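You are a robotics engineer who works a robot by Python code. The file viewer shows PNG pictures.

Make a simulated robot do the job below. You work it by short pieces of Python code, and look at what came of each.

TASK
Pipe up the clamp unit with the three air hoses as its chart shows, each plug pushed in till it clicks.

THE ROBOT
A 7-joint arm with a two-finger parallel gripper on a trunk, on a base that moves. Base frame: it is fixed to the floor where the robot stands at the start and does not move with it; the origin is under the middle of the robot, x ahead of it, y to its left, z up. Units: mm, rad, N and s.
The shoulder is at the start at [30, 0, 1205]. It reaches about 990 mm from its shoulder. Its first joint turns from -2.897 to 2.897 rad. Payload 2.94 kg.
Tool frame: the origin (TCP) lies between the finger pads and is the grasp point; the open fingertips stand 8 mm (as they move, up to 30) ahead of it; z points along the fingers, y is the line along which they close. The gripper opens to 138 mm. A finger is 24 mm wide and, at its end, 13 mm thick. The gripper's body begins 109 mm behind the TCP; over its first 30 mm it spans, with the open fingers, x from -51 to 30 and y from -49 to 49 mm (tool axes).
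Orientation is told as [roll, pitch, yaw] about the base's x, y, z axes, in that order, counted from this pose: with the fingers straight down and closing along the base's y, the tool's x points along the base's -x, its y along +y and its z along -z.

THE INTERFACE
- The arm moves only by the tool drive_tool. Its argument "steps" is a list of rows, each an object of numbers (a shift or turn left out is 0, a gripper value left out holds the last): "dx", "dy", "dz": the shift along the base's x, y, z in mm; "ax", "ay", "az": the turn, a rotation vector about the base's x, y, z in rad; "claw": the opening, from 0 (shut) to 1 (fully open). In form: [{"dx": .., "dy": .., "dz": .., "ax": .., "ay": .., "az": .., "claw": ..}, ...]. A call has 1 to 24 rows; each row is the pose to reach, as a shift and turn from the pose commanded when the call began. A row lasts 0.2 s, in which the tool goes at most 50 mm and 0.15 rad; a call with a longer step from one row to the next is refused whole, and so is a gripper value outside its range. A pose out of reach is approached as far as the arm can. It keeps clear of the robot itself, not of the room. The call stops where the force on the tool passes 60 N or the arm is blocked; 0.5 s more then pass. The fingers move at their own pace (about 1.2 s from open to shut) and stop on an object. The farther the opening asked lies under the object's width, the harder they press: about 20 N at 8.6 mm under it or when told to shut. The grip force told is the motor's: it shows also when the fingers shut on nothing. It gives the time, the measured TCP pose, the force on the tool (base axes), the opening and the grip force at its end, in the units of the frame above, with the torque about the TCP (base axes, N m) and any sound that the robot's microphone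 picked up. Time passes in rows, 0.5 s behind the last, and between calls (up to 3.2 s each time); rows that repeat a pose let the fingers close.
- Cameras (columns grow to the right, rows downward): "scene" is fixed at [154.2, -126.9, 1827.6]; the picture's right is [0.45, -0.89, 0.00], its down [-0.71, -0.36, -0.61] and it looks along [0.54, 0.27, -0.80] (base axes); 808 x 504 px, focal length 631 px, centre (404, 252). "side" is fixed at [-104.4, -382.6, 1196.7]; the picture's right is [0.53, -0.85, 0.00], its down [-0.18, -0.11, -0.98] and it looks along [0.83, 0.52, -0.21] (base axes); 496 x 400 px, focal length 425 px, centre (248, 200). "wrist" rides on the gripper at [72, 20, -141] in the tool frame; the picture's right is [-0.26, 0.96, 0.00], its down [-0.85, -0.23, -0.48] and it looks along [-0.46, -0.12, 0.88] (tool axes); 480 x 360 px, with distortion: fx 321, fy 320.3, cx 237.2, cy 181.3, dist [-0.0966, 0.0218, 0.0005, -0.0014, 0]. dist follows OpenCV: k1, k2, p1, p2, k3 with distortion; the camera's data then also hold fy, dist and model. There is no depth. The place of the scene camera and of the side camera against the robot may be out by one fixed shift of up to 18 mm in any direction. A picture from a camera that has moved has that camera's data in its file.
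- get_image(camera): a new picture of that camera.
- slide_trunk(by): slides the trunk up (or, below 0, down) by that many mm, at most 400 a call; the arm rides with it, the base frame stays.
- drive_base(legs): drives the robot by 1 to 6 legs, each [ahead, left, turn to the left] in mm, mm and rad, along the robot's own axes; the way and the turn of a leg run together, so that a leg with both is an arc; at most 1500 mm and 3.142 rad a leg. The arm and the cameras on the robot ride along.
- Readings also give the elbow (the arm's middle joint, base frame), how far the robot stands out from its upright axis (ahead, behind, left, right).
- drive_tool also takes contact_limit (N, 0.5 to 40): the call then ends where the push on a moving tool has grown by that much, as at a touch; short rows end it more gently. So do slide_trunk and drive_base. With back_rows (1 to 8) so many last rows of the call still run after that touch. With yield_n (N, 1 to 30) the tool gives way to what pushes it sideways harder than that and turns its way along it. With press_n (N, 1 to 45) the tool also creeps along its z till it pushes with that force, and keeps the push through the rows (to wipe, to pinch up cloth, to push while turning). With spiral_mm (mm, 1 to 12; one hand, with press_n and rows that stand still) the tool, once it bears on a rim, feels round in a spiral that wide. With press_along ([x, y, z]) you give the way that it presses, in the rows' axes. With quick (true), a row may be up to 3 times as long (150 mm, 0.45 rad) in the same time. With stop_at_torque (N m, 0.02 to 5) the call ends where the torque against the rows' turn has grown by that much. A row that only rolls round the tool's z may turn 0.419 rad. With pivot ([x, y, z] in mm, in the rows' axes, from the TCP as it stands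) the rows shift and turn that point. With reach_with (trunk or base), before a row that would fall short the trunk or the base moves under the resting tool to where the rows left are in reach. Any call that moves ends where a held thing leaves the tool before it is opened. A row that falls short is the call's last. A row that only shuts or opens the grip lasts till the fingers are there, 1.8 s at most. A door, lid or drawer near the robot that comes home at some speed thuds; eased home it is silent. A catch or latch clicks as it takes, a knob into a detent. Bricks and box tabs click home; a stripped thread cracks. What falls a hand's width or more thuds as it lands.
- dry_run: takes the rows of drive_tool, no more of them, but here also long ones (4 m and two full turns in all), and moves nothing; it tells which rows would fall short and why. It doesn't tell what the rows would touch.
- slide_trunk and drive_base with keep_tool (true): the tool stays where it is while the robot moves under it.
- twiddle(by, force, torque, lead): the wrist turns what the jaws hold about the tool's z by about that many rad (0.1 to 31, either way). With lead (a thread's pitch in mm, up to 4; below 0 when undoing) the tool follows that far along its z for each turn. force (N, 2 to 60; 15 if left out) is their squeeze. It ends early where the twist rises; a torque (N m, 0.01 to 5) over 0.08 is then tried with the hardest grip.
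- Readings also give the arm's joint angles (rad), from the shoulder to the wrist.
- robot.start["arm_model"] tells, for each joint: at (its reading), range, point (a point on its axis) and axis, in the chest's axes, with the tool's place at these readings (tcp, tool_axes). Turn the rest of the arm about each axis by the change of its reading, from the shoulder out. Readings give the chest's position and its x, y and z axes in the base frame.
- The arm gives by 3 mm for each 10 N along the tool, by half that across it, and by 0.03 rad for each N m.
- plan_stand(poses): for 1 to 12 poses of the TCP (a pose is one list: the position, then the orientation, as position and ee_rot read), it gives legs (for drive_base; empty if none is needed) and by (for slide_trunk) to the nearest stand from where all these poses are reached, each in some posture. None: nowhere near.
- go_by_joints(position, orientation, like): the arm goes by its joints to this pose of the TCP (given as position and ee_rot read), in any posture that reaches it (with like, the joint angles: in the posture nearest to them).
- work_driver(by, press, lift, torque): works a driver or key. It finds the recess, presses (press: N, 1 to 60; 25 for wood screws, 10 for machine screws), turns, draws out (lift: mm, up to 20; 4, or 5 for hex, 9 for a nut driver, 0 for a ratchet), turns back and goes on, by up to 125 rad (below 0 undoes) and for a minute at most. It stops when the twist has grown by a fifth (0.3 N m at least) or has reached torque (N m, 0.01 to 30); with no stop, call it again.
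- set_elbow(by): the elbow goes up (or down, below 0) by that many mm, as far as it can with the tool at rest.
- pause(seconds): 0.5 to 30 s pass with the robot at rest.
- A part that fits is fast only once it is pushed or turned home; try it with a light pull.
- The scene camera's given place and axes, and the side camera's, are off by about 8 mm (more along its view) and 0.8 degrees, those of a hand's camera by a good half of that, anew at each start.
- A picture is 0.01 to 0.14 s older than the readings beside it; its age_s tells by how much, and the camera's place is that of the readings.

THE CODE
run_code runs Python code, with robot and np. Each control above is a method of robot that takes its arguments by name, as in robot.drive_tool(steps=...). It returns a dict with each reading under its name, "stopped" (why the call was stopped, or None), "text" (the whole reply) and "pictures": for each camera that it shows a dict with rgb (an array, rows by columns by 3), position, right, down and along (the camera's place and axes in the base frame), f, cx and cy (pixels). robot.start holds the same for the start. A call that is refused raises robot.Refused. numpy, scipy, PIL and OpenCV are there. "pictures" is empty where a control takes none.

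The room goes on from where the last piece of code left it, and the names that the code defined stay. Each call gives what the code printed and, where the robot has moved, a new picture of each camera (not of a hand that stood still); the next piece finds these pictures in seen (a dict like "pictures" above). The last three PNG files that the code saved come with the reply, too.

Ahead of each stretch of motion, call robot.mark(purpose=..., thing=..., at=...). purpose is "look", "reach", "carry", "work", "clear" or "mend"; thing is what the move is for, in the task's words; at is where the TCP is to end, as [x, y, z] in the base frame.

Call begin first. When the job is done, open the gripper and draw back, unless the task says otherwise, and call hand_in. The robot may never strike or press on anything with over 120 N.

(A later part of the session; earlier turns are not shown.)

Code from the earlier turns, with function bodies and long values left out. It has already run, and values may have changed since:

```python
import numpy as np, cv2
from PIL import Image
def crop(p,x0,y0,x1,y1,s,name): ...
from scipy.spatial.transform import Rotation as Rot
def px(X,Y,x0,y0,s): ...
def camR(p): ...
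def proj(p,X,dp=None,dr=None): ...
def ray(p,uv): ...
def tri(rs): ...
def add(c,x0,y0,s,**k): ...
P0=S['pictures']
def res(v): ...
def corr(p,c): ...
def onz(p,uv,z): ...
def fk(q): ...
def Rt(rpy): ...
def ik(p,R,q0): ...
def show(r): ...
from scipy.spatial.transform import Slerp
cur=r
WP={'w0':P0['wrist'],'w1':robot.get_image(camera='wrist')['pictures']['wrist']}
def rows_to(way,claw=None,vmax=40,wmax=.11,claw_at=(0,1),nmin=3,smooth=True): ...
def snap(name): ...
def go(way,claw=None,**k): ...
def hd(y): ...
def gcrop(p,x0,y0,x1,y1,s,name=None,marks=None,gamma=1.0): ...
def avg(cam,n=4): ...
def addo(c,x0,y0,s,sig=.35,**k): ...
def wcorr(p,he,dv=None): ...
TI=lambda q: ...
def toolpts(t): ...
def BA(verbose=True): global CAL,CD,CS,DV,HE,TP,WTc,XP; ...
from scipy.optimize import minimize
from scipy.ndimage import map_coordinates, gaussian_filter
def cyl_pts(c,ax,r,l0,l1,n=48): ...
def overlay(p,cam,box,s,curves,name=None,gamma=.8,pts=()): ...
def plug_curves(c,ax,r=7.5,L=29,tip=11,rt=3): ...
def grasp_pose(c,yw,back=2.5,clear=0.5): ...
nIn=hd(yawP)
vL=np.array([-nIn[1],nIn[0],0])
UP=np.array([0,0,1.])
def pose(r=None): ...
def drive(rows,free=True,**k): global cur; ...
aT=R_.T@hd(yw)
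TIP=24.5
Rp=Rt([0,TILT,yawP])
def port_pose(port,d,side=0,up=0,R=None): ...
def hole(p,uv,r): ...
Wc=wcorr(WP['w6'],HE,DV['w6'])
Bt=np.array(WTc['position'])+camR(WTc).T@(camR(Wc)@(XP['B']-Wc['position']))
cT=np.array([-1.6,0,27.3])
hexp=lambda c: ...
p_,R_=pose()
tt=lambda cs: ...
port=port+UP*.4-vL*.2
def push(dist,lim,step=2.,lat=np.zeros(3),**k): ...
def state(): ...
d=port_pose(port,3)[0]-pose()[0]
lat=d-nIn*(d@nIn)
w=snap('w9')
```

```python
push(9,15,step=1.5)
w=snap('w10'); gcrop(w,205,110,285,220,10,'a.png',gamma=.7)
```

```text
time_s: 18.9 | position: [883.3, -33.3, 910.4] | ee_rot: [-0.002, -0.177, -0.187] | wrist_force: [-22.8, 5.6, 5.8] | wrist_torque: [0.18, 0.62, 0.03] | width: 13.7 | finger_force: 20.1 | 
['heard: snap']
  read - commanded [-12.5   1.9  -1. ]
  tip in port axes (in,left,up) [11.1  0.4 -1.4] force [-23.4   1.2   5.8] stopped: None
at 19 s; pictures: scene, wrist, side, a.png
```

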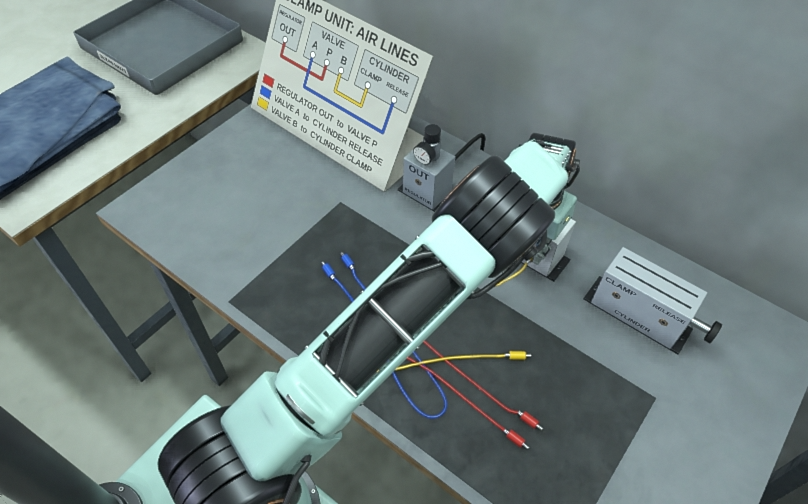

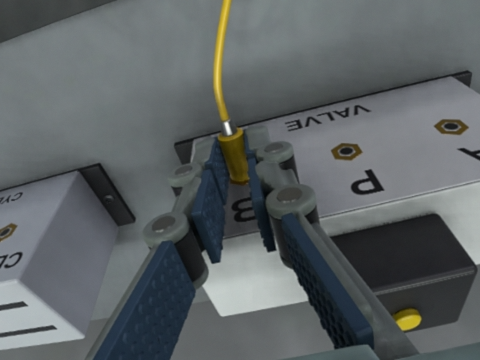

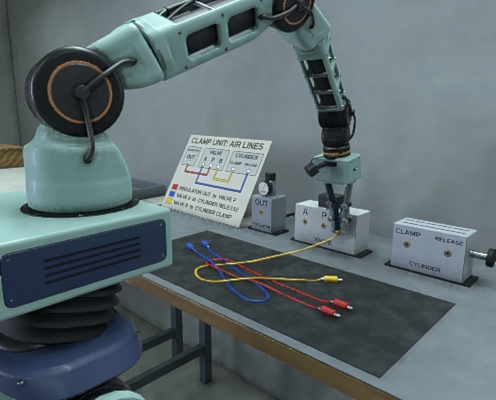

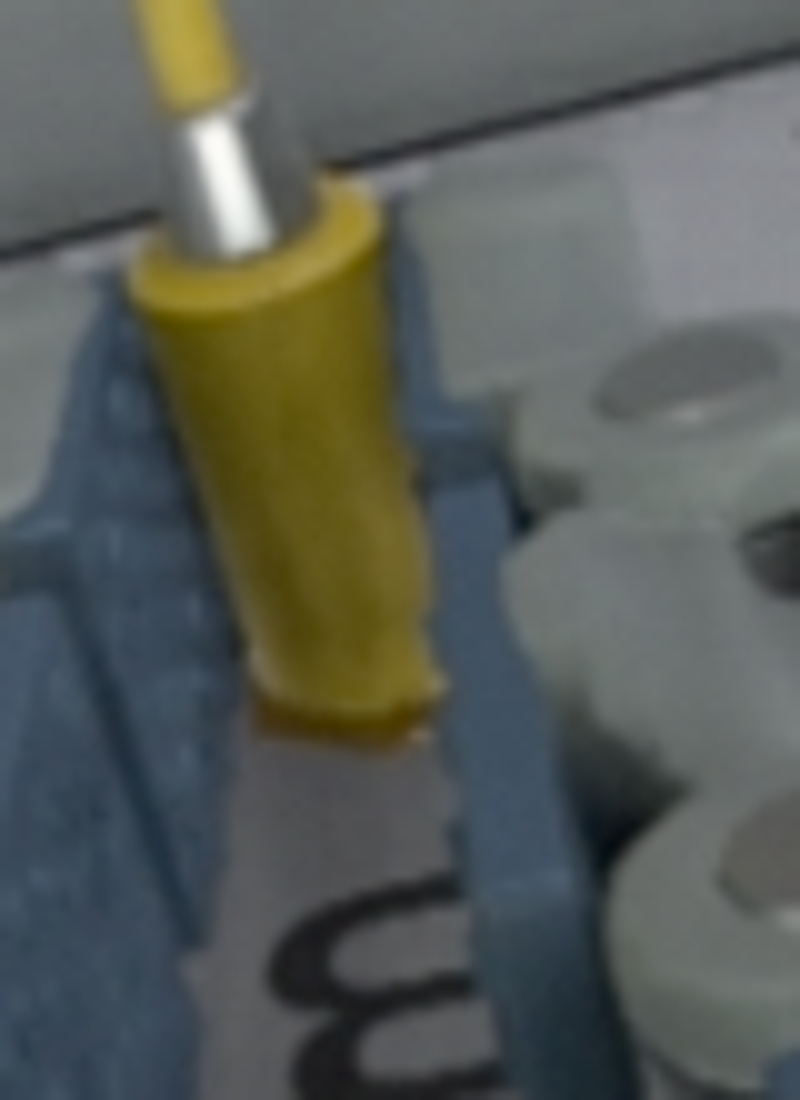

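```python
def shift(ds,**k):
    rows=[dict(dx=float(d[0]),dy=float(d[1]),dz=float(d[2])) for d in ds]; drive(rows,free=False,**k); state()
robot.mark(purpose='work',thing='light pull on yellow plug in valve port B',at=[float(v) for v in cur['position']])
shift([-nIn*d for d in(5,10,14,16,16)])
w=snap('w11'); gcrop(w,205,110,285,220,10,'a.png',gamma=.7)
```

```text
time_s: 20.0 | position: [882.5, -33.4, 910.1] | ee_rot: [-0.003, -0.217, -0.188] | wrist_force: [4.2, -0.7, -3.1] | wrist_torque: [-0.01, -0.03, 0.05] | width: 13.7 | finger_force: 19.8 | 
  read - commanded [ 2.4 -1.2 -1.3]
  tip in port axes (in,left,up) [11.4  0.1 -0.4] force [ 4.3  0.1 -3.1] stopped: None
at 20 s; pictures: scene, wrist, side, a.png
```

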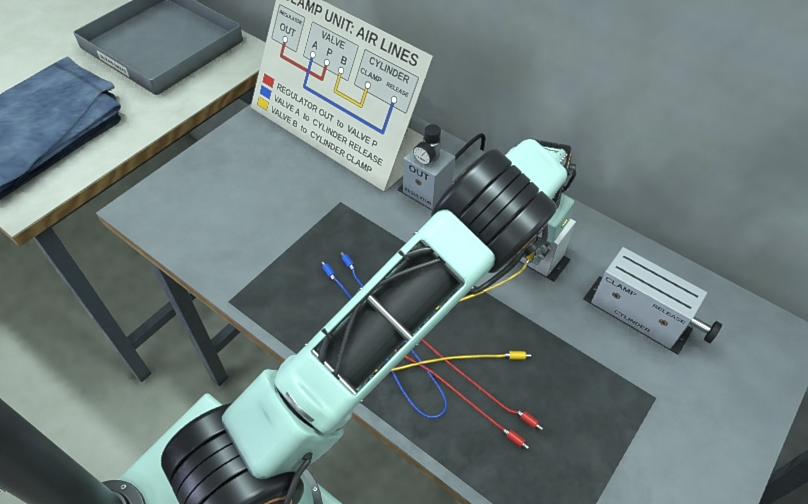

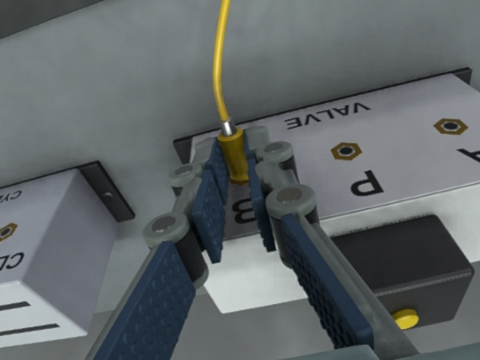

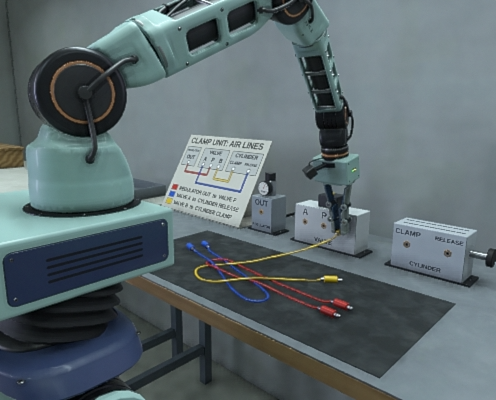

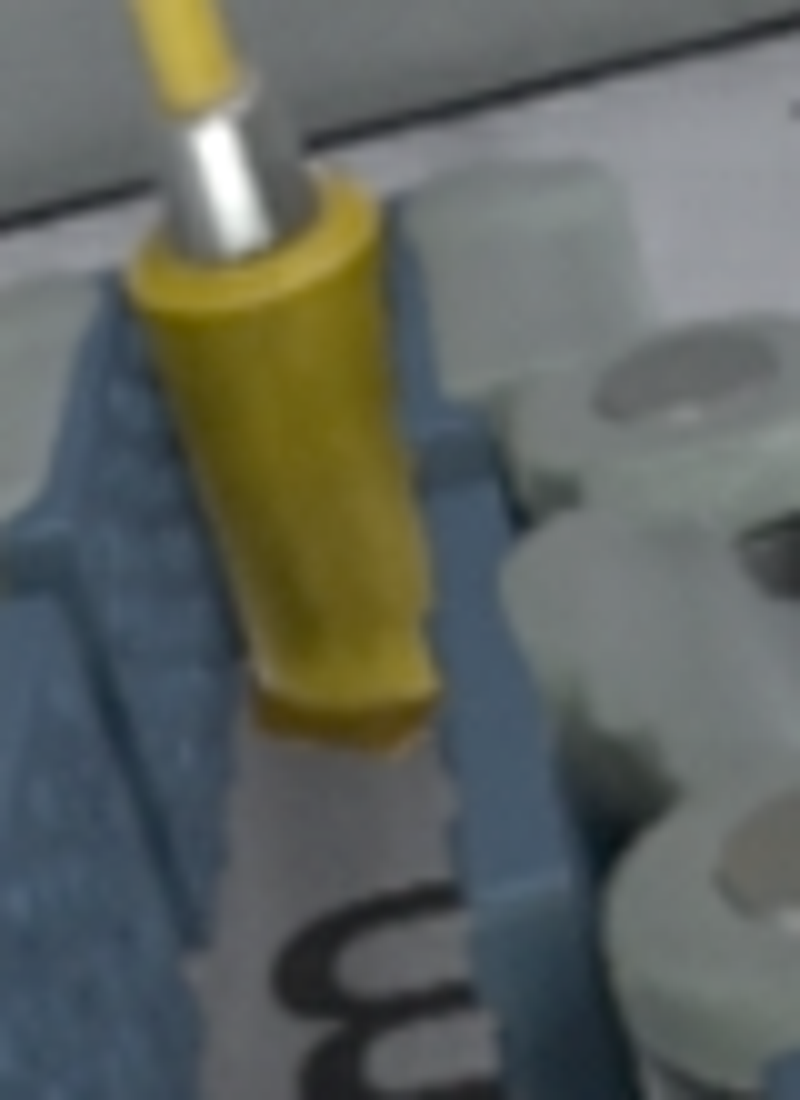

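```python
def cscore(rgb,col):
    a=rgb.astype(float); R,G,B=a[...,0],a[...,1],a[...,2]
    s={'y':np.minimum(R,G)-B,'r':R-np.maximum(G,B),'b':B-np.maximum(R,G*.9)}[col]
    return np.clip(s/(a.max(2)+25),0,.4)/.4
def fit_plug(p,cam,col,x,y,yw,z=829.3,r=7,L=26.5,pad=2.5):
    sc=cscore(p['rgb'],col); c0=proj(cam,np.array([x,y,z])); rad=int(34*cam['f']/np.linalg.norm(np.array([x,y,z])-cam['position']))+3
    x0,y0=max(int(c0[0])-rad,0),max(int(c0[1])-rad,0); sub=sc[y0:y0+2*rad,x0:x0+2*rad]; K=8
    def mask(v):
        a,b=cyl_pts(np.array([v[0],v[1],z]),hd(v[2]/20),r,-L/2,L/2); uv=(proj(cam,np.vstack([a,b]))-[x0,y0]+.5)*K-.5
        m=np.zeros((sub.shape[0]*K,sub.shape[1]*K),np.uint8); cv2.fillConvexPoly(m,cv2.convexHull((uv*16).astype(np.int32)),255,cv2.LINE_AA,4)
        return gaussian_filter(cv2.resize(m,sub.shape[::-1],interpolation=cv2.INTER_AREA)/255.,.8)
    f=lambda v:((mask(v)-sub)**2).sum()
    v0=np.array([x,y,yw*20]); s=minimize(f,v0,method='Nelder-Mead',options=dict(initial_simplex=np.vstack([v0,v0+2*np.eye(3)]),xatol=.03,fatol=.01))
    return np.array([s.x[0],s.x[1],z]),s.x[2]/20
sc=avg('scene',2)
c,yw=fit_plug(sc,CS,'y',707,-82,-1.107); print(c,np.degrees(yw), 'start:',fit_plug(P0['scene'],CS,'y',707,-82,-1.107))
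OPEN=32/138
def release():
    robot.mark(purpose='clear',thing='let go of the plug',at=[float(v) for v in pose()[0]+[0,0,35]])
    drive([dict(dx=float(nIn[0]*1.5),dy=float(nIn[1]*1.5),claw=OPEN),dict(dx=float(nIn[0]*1.5),dy=float(nIn[1]*1.5),claw=OPEN)])
def reach(c,yw,thing,h=45,via=None):
    gt,Rg=grasp_pose(c,yw); p0,Rc=pose(); sl=Slerp([0,1],Rot.from_matrix([Rc,Rg]))
    way=[(p0-Rc[:,2]*28-nIn*4,Rc)]+[(v,sl(f).as_matrix()) for v,f in (via or [])]+[(gt-h*Rg[:,2]+UP*20,sl(.95).as_matrix()),(gt-h*Rg[:,2],Rg)]
    rows=rows_to(way,vmax=30,wmax=.12); t=robot.dry_run(steps=rows)['text']; print(len(rows),t); assert t.startswith('every')
    robot.mark(purpose='reach',thing=thing,at=[float(v) for v in gt]); drive(rows)
release(); assert cur['width']>28
reach(c,yw,'yellow air hose, second plug',h=30)
w=snap('w12'); Wc=wcorr(w,HE); c2,yw2=fit_plug(w,Wc,'y',c[0],c[1],yw); print(c2,np.degrees(yw2))
overlay(w,Wc,(190,90,300,210),9,plug_curves(c2,hd(yw2),7,26.5),'a.png')
```

```text
[708.68094888 -81.18181869 829.3       ] -62.6836199405387 start: (array([707.23269426, -81.60120349, 829.3       ]), np.float64(-1.059097711619799))
time_s: 20.6 | position: [879.6, -33.1, 908.9] | ee_rot: [-0.003, -0.217, -0.188] | wrist_force: [1.0, 0.2, -0.1] | wrist_torque: [-0.02, -0.03, 0.0] | width: 32.1 | finger_force: 0.1 | 
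  read - expected [-2.  -0.6 -2.5] [-0.0036 -0.0085  0.0016]
11 every row is in reach
time_s: 23.3 | position: [702.3, -68.6, 884.9] | ee_rot: [-0.004, -0.206, -1.094] | wrist_force: [0.6, -0.4, -0.4] | wrist_torque: [-0.02, -0.01, 0.0] | width: 32.1 | finger_force: 0.0 | 
  read - expected [0.1 0.  1.6] [ 0.0018  0.0053 -0.0008]
[708.59916429 -79.82170755 829.3       ] -63.97720379507074
at 23 s; pictures: scene, wrist, side, a.png
```

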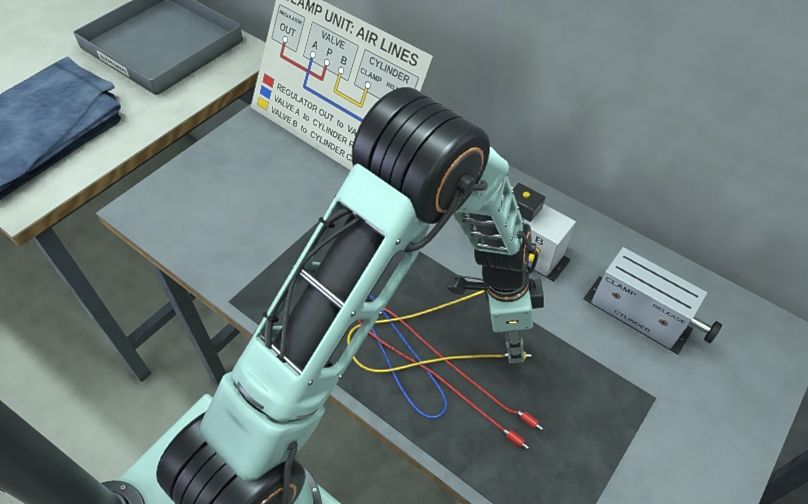

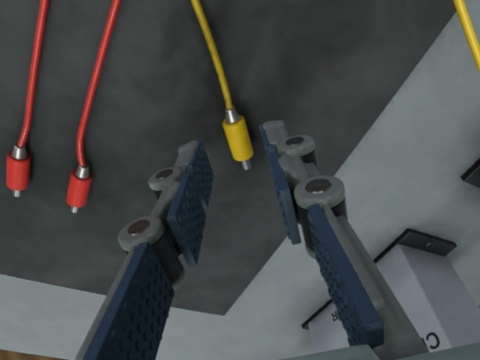

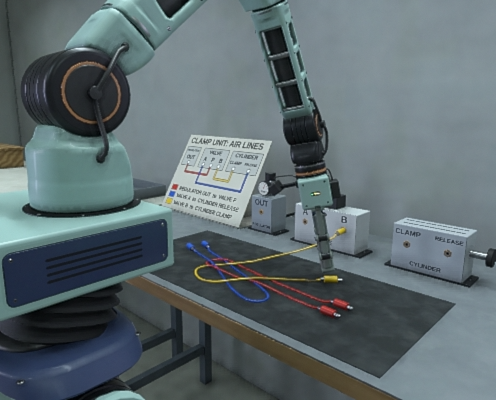

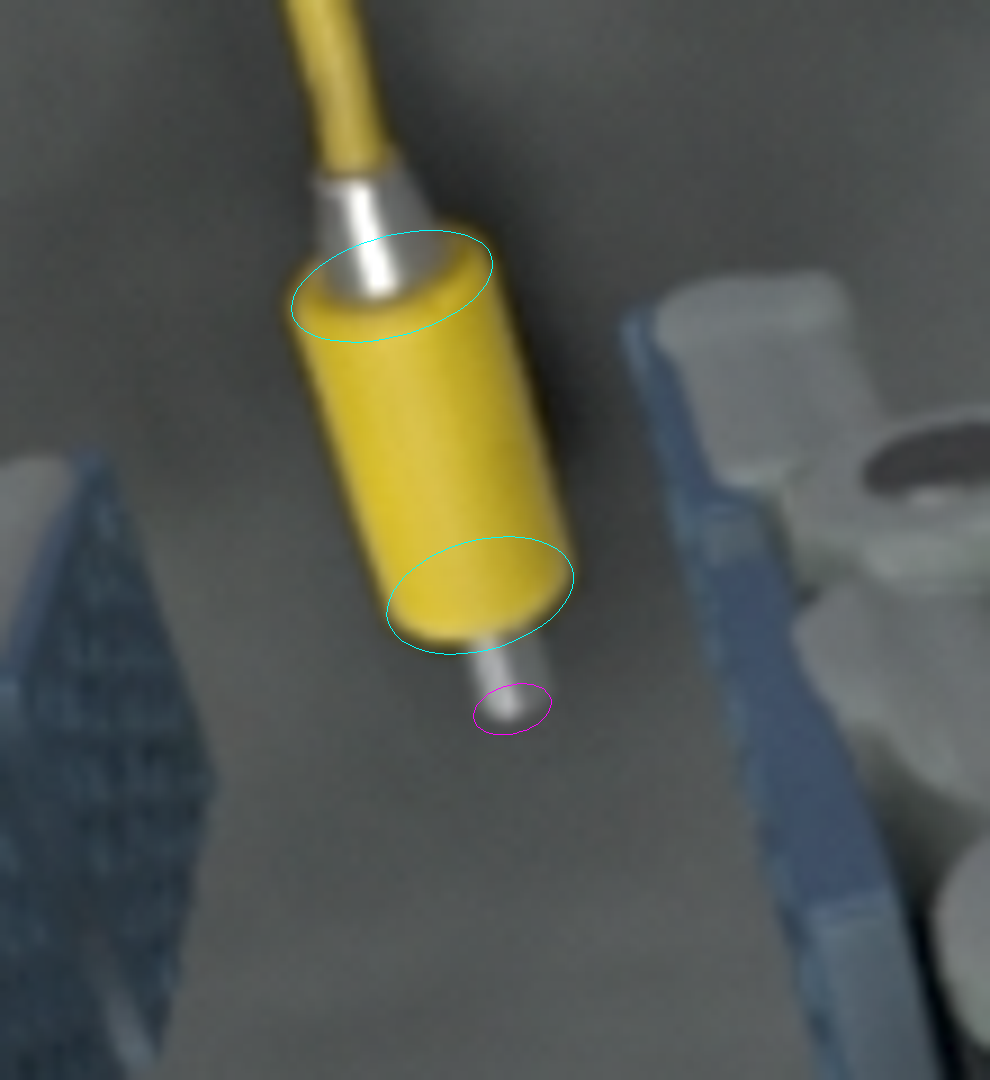

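```python
def grasp(c,yw,col):
    global cT,aT
    c=c-.7*hd(yw); gt,Rg=grasp_pose(c,yw,back=2.3,clear=.8)
    go([(gt,Rg)],vmax=10,contact_limit=4)
    if cur['stopped']: return False
    drive([dict(claw=0.)])
    p_,R_=pose(); cT=R_.T@(np.array([c[0],c[1],829.2])-p_); aT=R_.T@hd(yw); print('in hand',cT.round(1),aT.round(3)); cT[1]=0; aT[1]=0; aT/=np.linalg.norm(aT)
    return 12.5<cur['width']<15
def carry(pn,thing,via=None,lift=35,vmax=26):
    p0,Rc=pose(); pp,_=port_pose(XP[pn],24,6); sl=Slerp([0,1],Rot.from_matrix([Rc,Rp]))
    way=[(p0+[0,0,lift],sl(.06).as_matrix())]+[(np.array(v,float),sl(f).as_matrix()) for v,f in (via or [])]+[(pp-nIn*35+[0,0,4],sl(.9).as_matrix()),(pp,Rp)]
    rows=rows_to(way,vmax=vmax,wmax=.11); t=robot.dry_run(steps=rows)['text']; print(len(rows),t); assert t.startswith('every')
    robot.mark(purpose='carry',thing=thing,at=[float(v) for v in port_pose(XP[pn],0)[0]]); drive(rows)
def see_ports(name,pn):
    global port
    w=snap(name); w['rgb']=avg('wrist',3)['rgb']; Wc=wcorr(w,HE); p_,R_=pose()
    uv0=proj(Wc,XP[pn]); uv=hole(w,uv0,7); print('hole',uv.round(1),'expected',uv0.round(1))
    o,d=ray(WTc,uv); o=p_+R_@o; d=R_@d; port=o+d*((XP[pn]-o)@nIn)/(d@nIn); e=port-XP[pn]; print('port - fit (left,up)',round(e@vL,1),round(e[2],1))
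    overlay(w,WTc,(205,110,285,240),8,plug_curves(cT,aT,7,26.5),'a.png',gamma=.7,pts=[(R_.T@(port-p_),(255,0,0))]); return uv
assert grasp(c2,yw2,'y')
carry('CL','yellow air hose plug to cylinder CLAMP port')
uv=see_ports('w13','CL')
```

```text
time_s: 25.0 | position: [705.9, -72.2, 853.4] | ee_rot: [0.004, -0.212, -1.114] | wrist_force: [-0.3, 0.0, -0.2] | wrist_torque: [0.03, 0.0, -0.02] | width: 32.1 | finger_force: 0.1 | 
  read - expected [ 1.   0.1 -0.8] [-0.0001 -0.0044  0.0035]
time_s: 25.6 | position: [705.9, -72.2, 853.4] | ee_rot: [0.004, -0.212, -1.114] | wrist_force: [-0.1, 0.0, 0.0] | mean force: [0.02, 0.34, -0.08] | wrist_torque: [-0.01, 0.02, 0.02] | width: 14.1 | finger_force: 19.9 | 
  read - expected [ 0.7  0.  -0.6] [-0.0001 -0.0033  0.0026]
in hand [-2.2 -0.4 25.7] [-0.978 -0.001  0.209]
12 every row is in reach
time_s: 28.3 | position: [816.1, -184.7, 909.9] | ee_rot: [0.004, -0.211, -0.192] | wrist_force: [-0.4, -0.6, -0.2] | wrist_torque: [0.01, 0.0, 0.01] | width: 14.1 | finger_force: 20.1 | 
  read - expected [-1.1 -2.6  1.4] [ 0.0037 -0.0017 -0.0027]
hole [248.3 218.5] expected [251.6 218.3]
port - fit (left,up) -0.2 0.4
at 28 s; pictures: scene, wrist, side, a.png
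```

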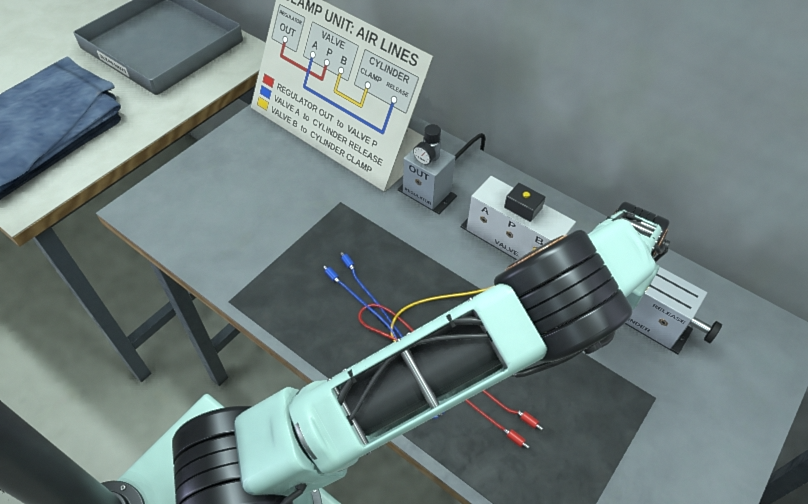

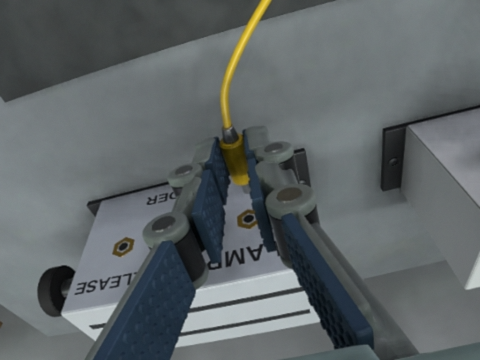

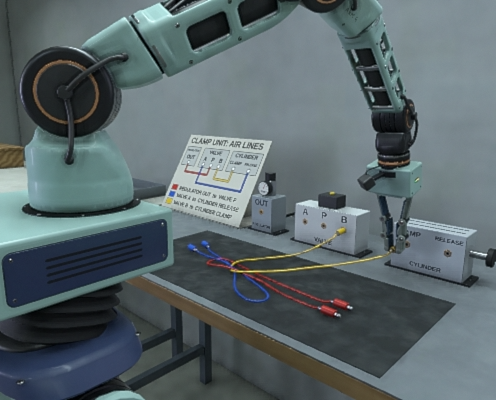

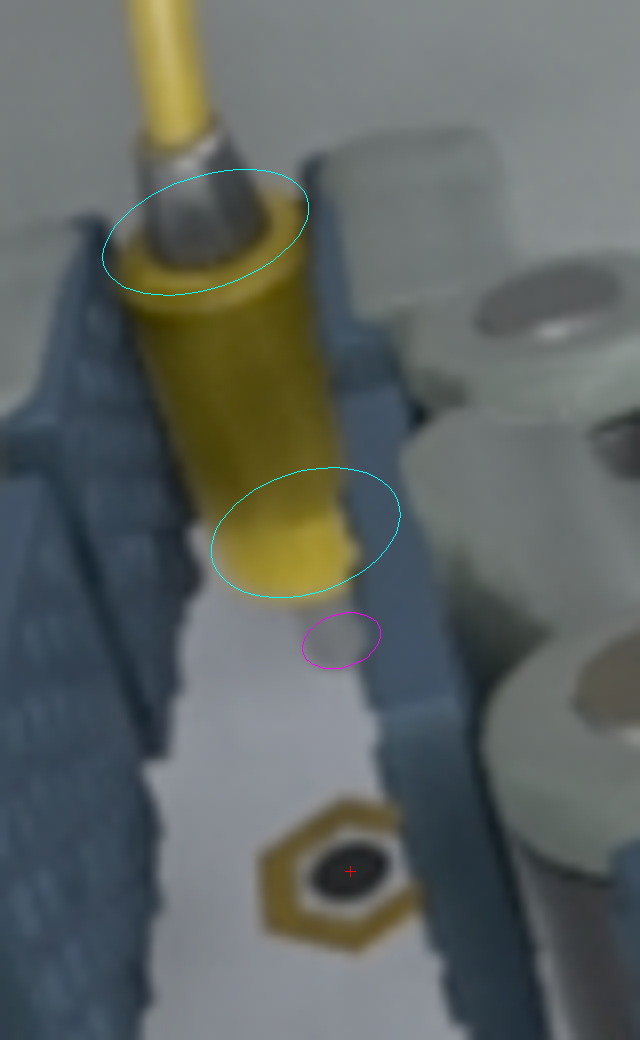

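```python
def enter(thing,name):
    robot.mark(purpose='work',thing=thing,at=[float(v) for v in port_pose(port,-11)[0]])
    go([port_pose(port,10),port_pose(port,4)],vmax=8)
    w=snap(name+'a'); p_,R_=pose(); tt=lambda cs:[((c-p_)@R_,col) for c,col in cs]
    i1=overlay(w,WTc,(215,150,275,220),10,plug_curves(cT,aT,7,26.5)+tt(hexp(port)),gamma=.7)
    push(9,5)
    w=snap(name+'b'); i2=gcrop(w,215,150,275,220,10,gamma=.7)
    M=Image.new('RGB',(1200,700)); M.paste(i1,(0,0)); M.paste(i2,(600,0)); M.save('a.png')
cT=cT+aT*1.3
enter('push yellow plug into cylinder CLAMP port','w14')
```

```text
time_s: 29.8 | position: [835.7, -191.6, 907.7] | ee_rot: [-0.002, -0.206, -0.182] | wrist_force: [-0.4, 0.2, -0.9] | wrist_torque: [0.02, 0.02, 0.01] | width: 14.1 | finger_force: 20.0 | 
  read - expected [ 1.3  0.1 -1.2] [-0.0012  0.0043  0.0061]
time_s: 31.5 | position: [839.7, -194.1, 907.8] | ee_rot: [-0.002, -0.206, -0.184] | wrist_force: [-1.1, -1.1, 0.6] | wrist_torque: [-0.03, 0.02, -0.05] | width: 14.1 | finger_force: 20.4 | 
["stopped in row 5: the force on the tool changed by as much as was asked; the commanded pose now lies on the row's line, as far along as the tool got"]
  estimate reset; off by [-3.9 -0.7 -0.8]
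  tip in port axes (in,left,up) [ 1.5 -1.3 -1.3] force [-0.9 -1.3  0.6] stopped: stopped in row 5: the force on the tool changed by as much as was asked; the commanded pose now lies on the row's line, as far along as the tool got
at 31 s; pictures: scene, wrist, side, a.png
```

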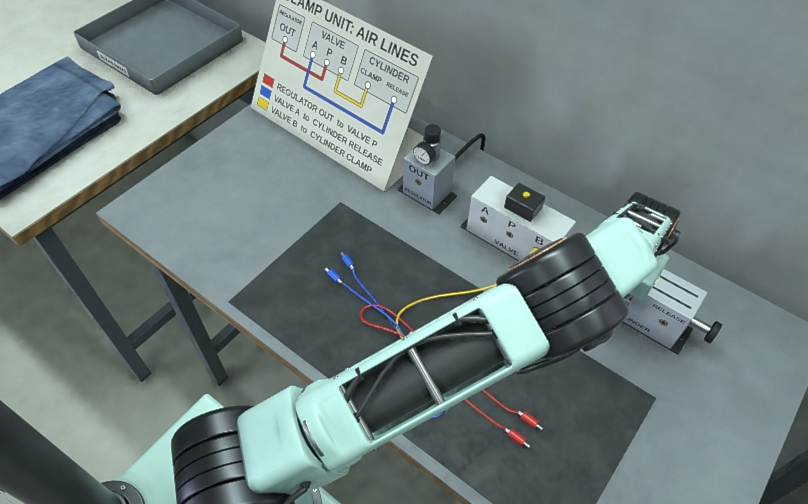

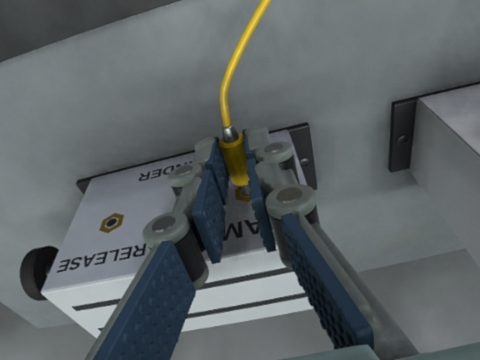

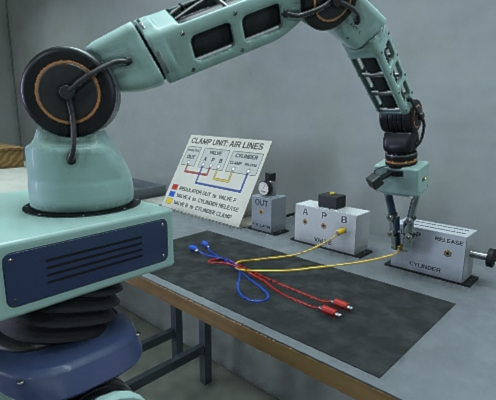

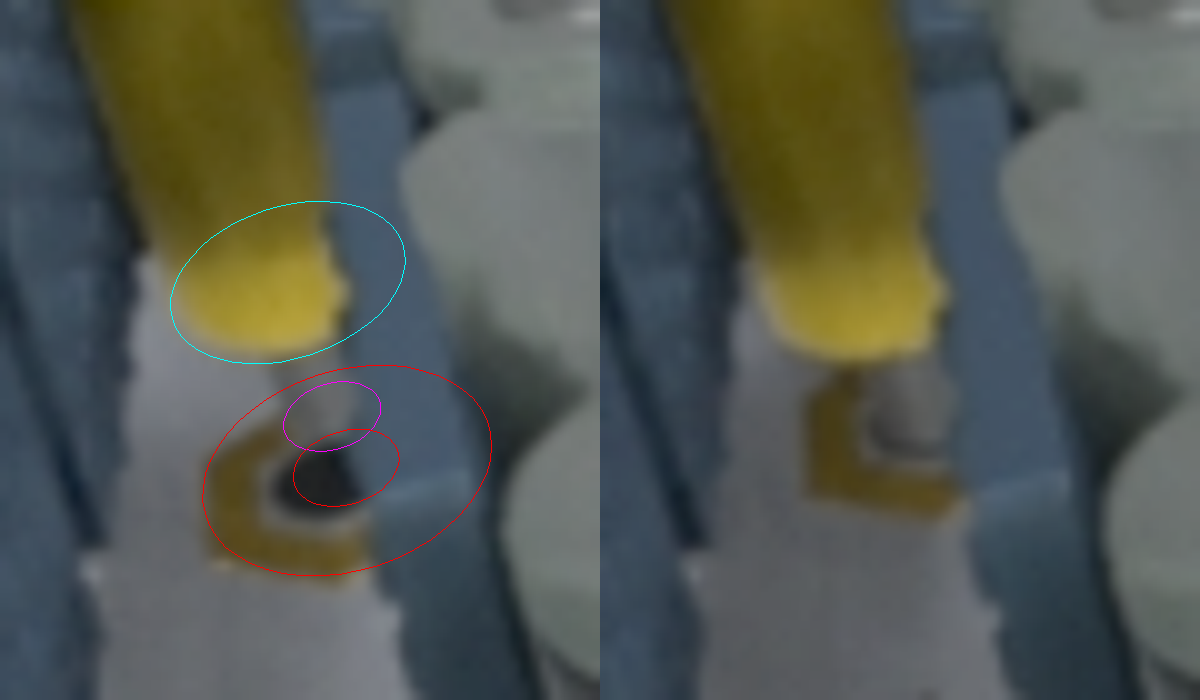

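```python
push(6,6,step=1.5,lat=-vL*.8+UP*.4)
w=snap('w15'); gcrop(w,215,150,275,220,10,'a.png',gamma=.7)
```

```text
time_s: 32.6 | position: [843.3, -192.9, 908.0] | ee_rot: [-0.002, -0.2, -0.186] | wrist_force: [-5.9, 0.7, 0.4] | wrist_torque: [0.0, 0.1, -0.05] | width: 14.1 | finger_force: 20.1 | 
  read - commanded [-2.1  3.1 -0.2]
  tip in port axes (in,left,up) [ 4.7  0.5 -1.3] force [-5.9 -0.4  0.4] stopped: None
at 33 s; pictures: scene, wrist, side, a.png
```

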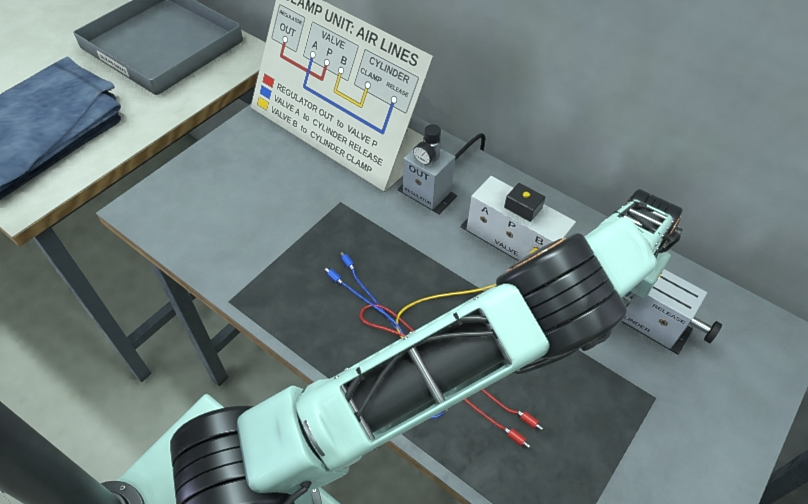

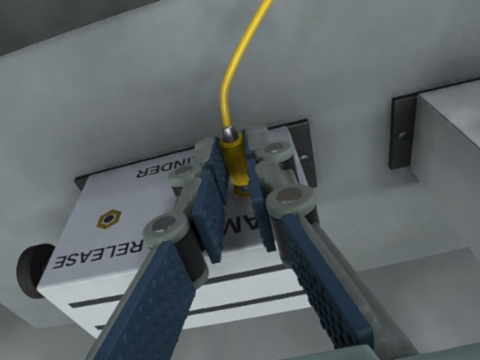

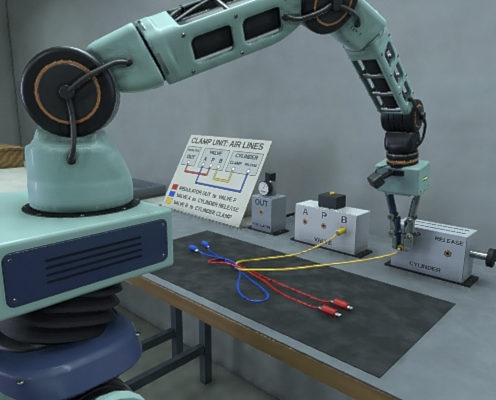

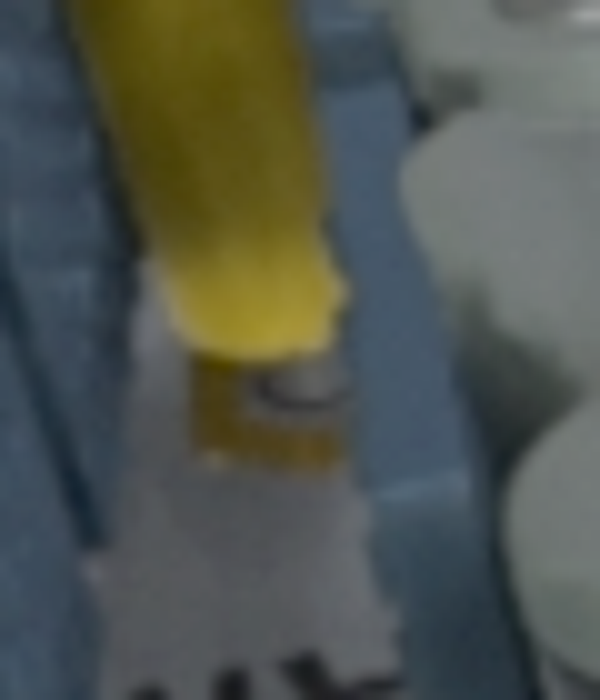

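```python
def home(dist,lim=24):
    push(dist,lim,step=2.)
    ok='snap' in cur['text'] or 'click' in cur['text']
    i1=gcrop(robot.get_image(camera='wrist')['pictures']['wrist'],215,150,275,220,10,gamma=.7); i2=i1
    if ok: i2=tug()
    M=Image.new('RGB',(1200,700)); M.paste(i1,(0,0)); M.paste(i2,(600,0)); M.save('a.png'); return ok
def tug():
    F=-np.array(cur['wrist_force'])@nIn; D=F*.54+3.8
    robot.mark(purpose='work',thing='light pull on the plug to check it',at=[float(v) for v in cur['position']])
    shift([-nIn*D*f for f in(.3,.62,.88,1,1)])
    return gcrop(robot.get_image(camera='wrist')['pictures']['wrist'],215,150,275,220,10,gamma=.7)
print(home(15.5))
```

```text
time_s: 34.5 | position: [849.3, -195.5, 909.7] | ee_rot: [0.0, -0.176, -0.183] | wrist_force: [-20.9, 5.5, 3.4] | wrist_torque: [0.2, 0.53, 0.04] | width: 14.1 | finger_force: 20.2 | 
['heard: snap']
  read - commanded [-11.4   3.4   1.5]
  tip in port axes (in,left,up) [10.4 -0.8 -0.4] force [-21.6   1.5   3.4] stopped: None
time_s: 35.6 | position: [849.6, -195.1, 909.5] | ee_rot: [-0.002, -0.21, -0.184] | wrist_force: [5.5, -1.9, -2.5] | wrist_torque: [-0.03, -0.01, -0.05] | width: 14.1 | finger_force: 20.5 | 
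  read - commanded [4.1 0.9 1.3]
  tip in port axes (in,left,up) [11.5 -0.4  0.6] force [ 5.8 -0.8 -2.5] stopped: None
True
at 36 s; pictures: scene, wrist, side, a.png
```

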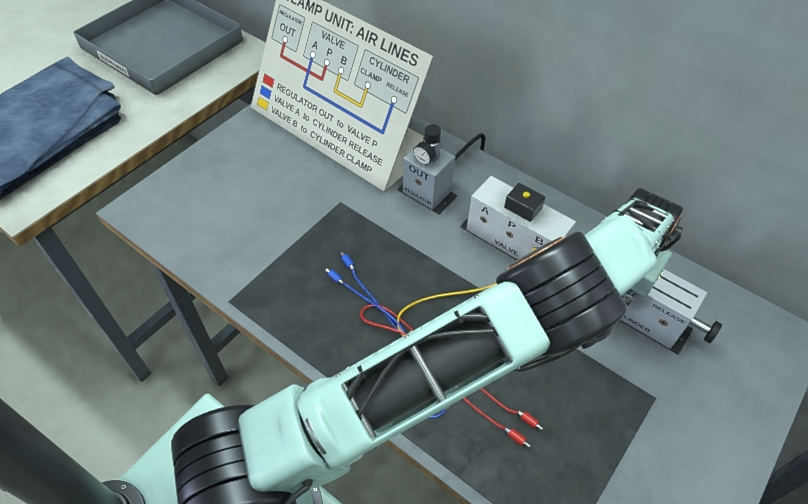

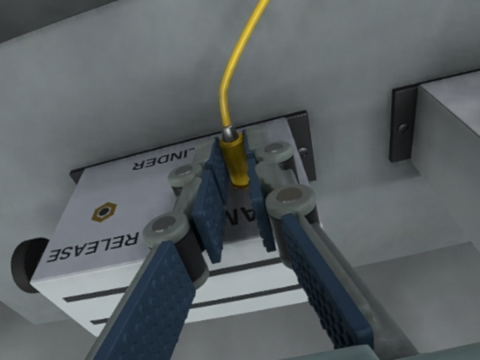

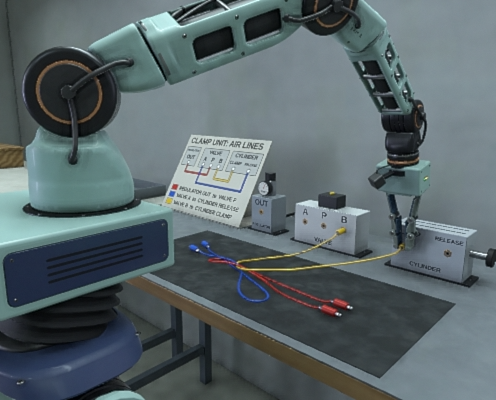

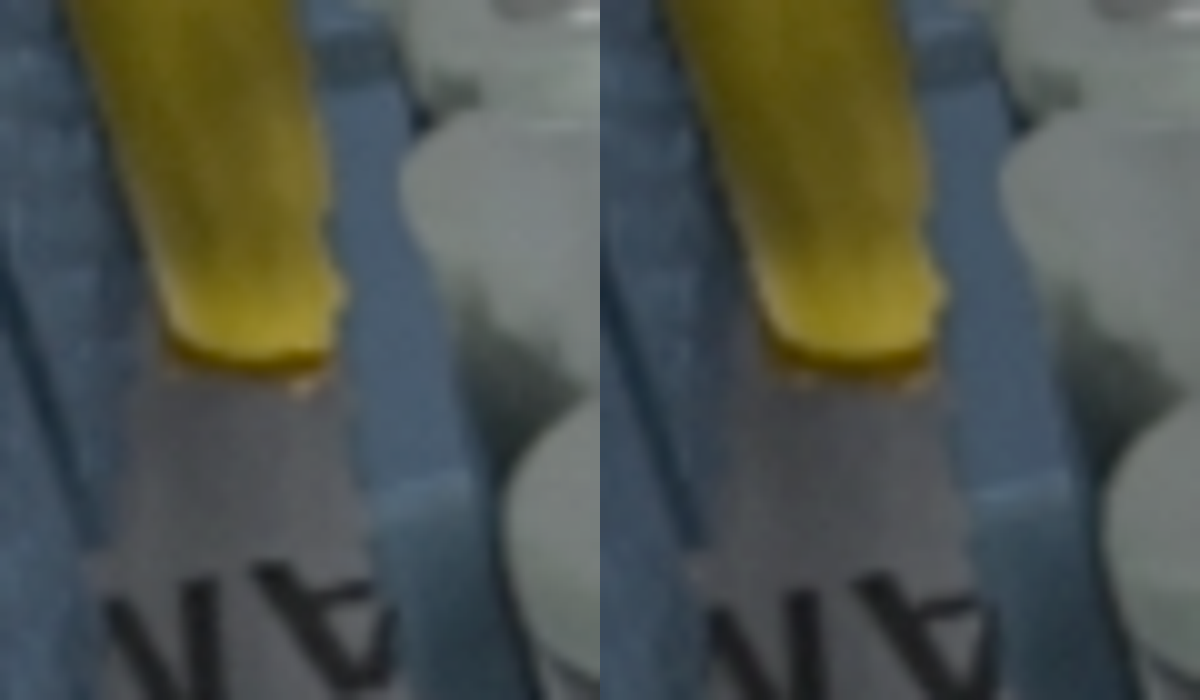

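```python
tr=dict(y=[(852,419),(820,428),(600,420),(400,417),(220,413),(160,420),(125,442),(115,470),(130,502),(175,521),(250,527),(390,510),(480,500),(620,498),(860,504)],
r=[(915,728),(880,720),(740,618),(600,500),(450,368),(390,322),(335,302),(295,312),(273,345),(290,390),(350,432),(470,505),(560,560),(857,802)],
b=[(174,193),(220,240),(300,355),(370,470),(430,610),(490,700),(560,747),(605,735),(624,690),(600,625),(520,520),(440,420),(350,300),(270,205),(250,155)])
for k,pts in tr.items():
    W=np.array([onz(CS,px(*q,290,230,4),826) for q in pts]); print(k,np.linalg.norm(np.diff(W,axis=0),axis=1).sum().round())
sc=avg('scene',3); sd=avg('side',3)
gcrop(sc,310,240,470,370,7,'a.png'); gcrop(sd,175,225,415,325,6,'b.png')
for n in('rF','rN'):
    c,y=fit_plug(sc,CS,'r',XP[n][0],XP[n][1],-1.77); print(n,c,np.degrees(y))
```

```text
y 692.0
r 701.0
b 703.0
rF [ 605.77522573 -141.105288    829.3       ] -103.85830123592932
rN [ 568.86996802 -132.94740354  829.3       ] -104.26752798426422
at 36 s; pictures: a.png, b.png
```

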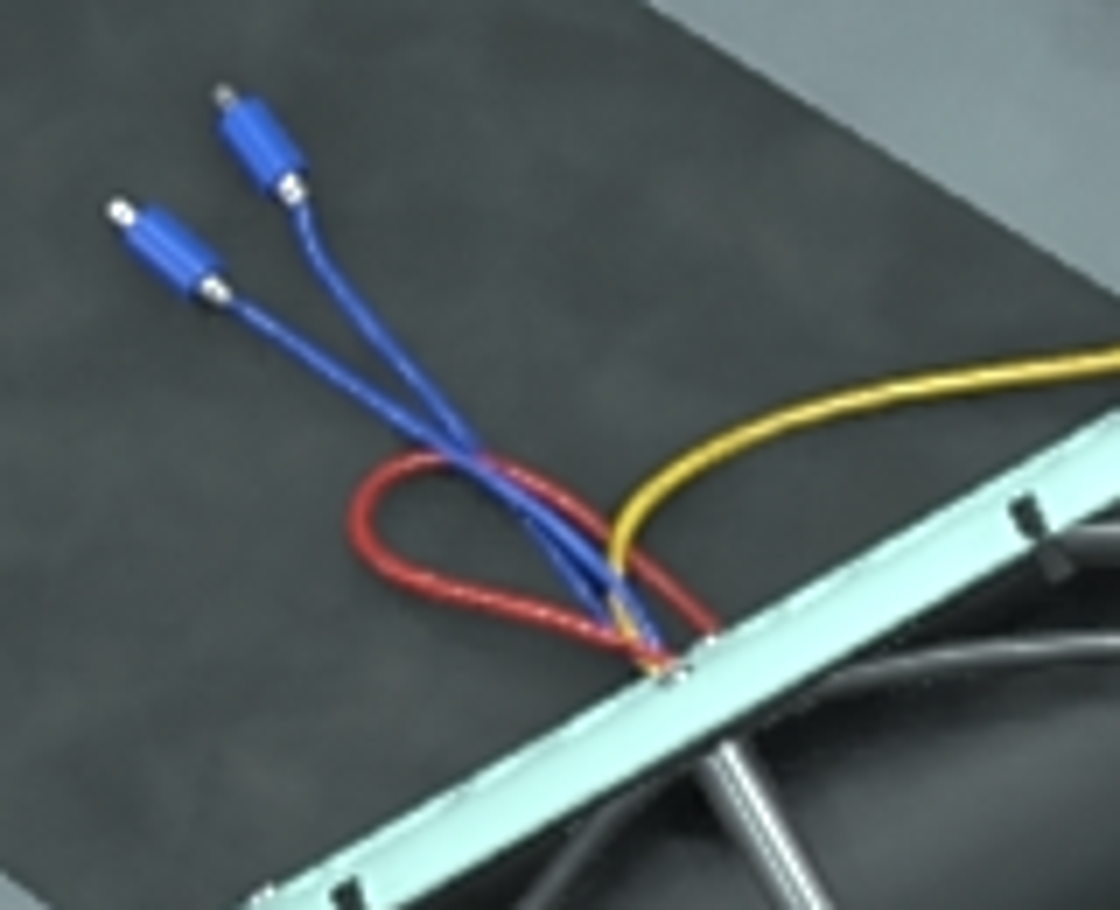

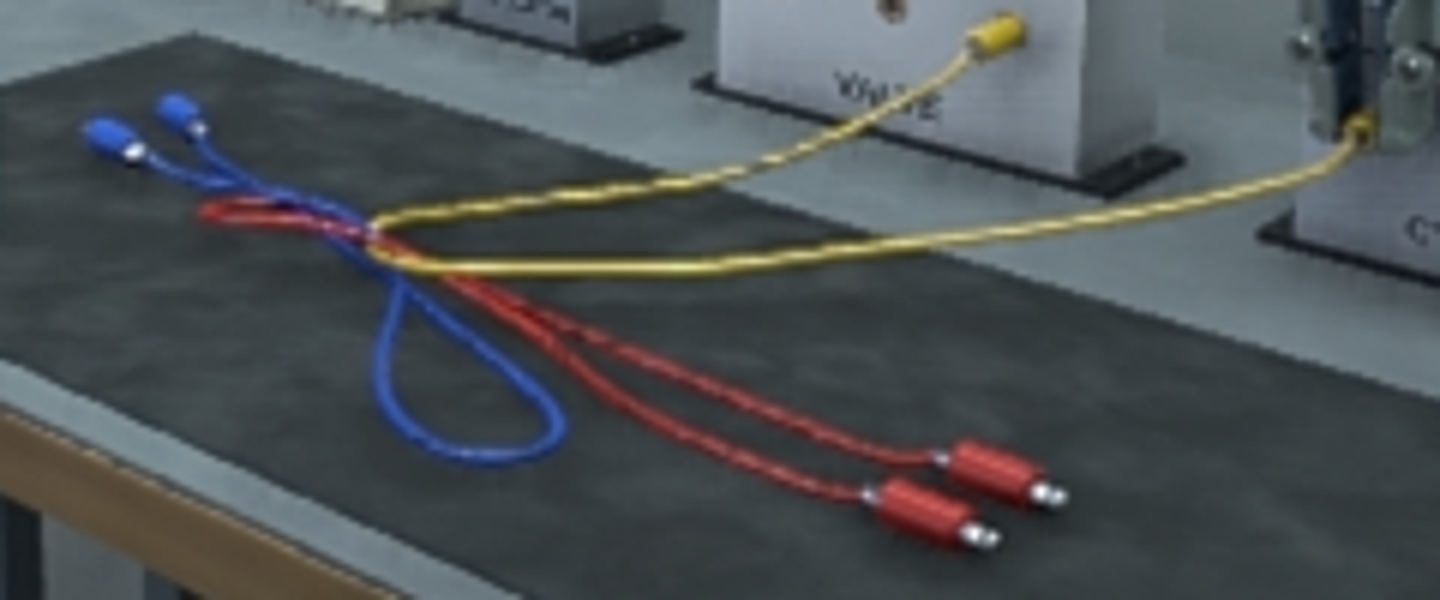

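```python
def release():
    robot.mark(purpose='clear',thing='let go of the plug',at=[float(v) for v in pose()[0]+[0,0,30]])
    drive([dict(claw=OPEN)])
release(); assert cur['width']>28
c=np.array([605.9,-141.4,829.3]); yw=np.radians(-102)
reach(c,yw,'red air hose, first plug',h=30)
w=snap('w16'); Wc=wcorr(w,HE); c2,yw2=fit_plug(w,Wc,'r',c[0],c[1],yw); print(c2,np.degrees(yw2))
overlay(w,Wc,(190,90,300,210),9,plug_curves(c2,hd(yw2),7,26.5),'a.png')
```

```text
time_s: 37.0 | position: [849.8, -195.1, 909.6] | ee_rot: [-0.002, -0.208, -0.186] | wrist_force: [-0.2, 0.0, 0.4] | mean force: [-0.15, -0.04, -0.05] | wrist_torque: [0.01, -0.01, -0.02] | width: 31.9 | finger_force: 0.0 | 
  estimate reset; off by [4.3 0.9 1.4]
17 every row is in reach
time_s: 40.8 | position: [603.8, -127.2, 881.8] | ee_rot: [0.001, -0.208, -1.782] | wrist_force: [-0.3, 0.0, -1.2] | wrist_torque: [-0.04, 0.01, 0.0] | width: 31.9 | finger_force: 0.0 | 
  estimate reset; off by [-5.   0.4 -1.5]
[ 605.75324555 -140.7412322   829.3       ] -103.13447830875546
at 41 s; pictures: scene, wrist, side, a.png
```

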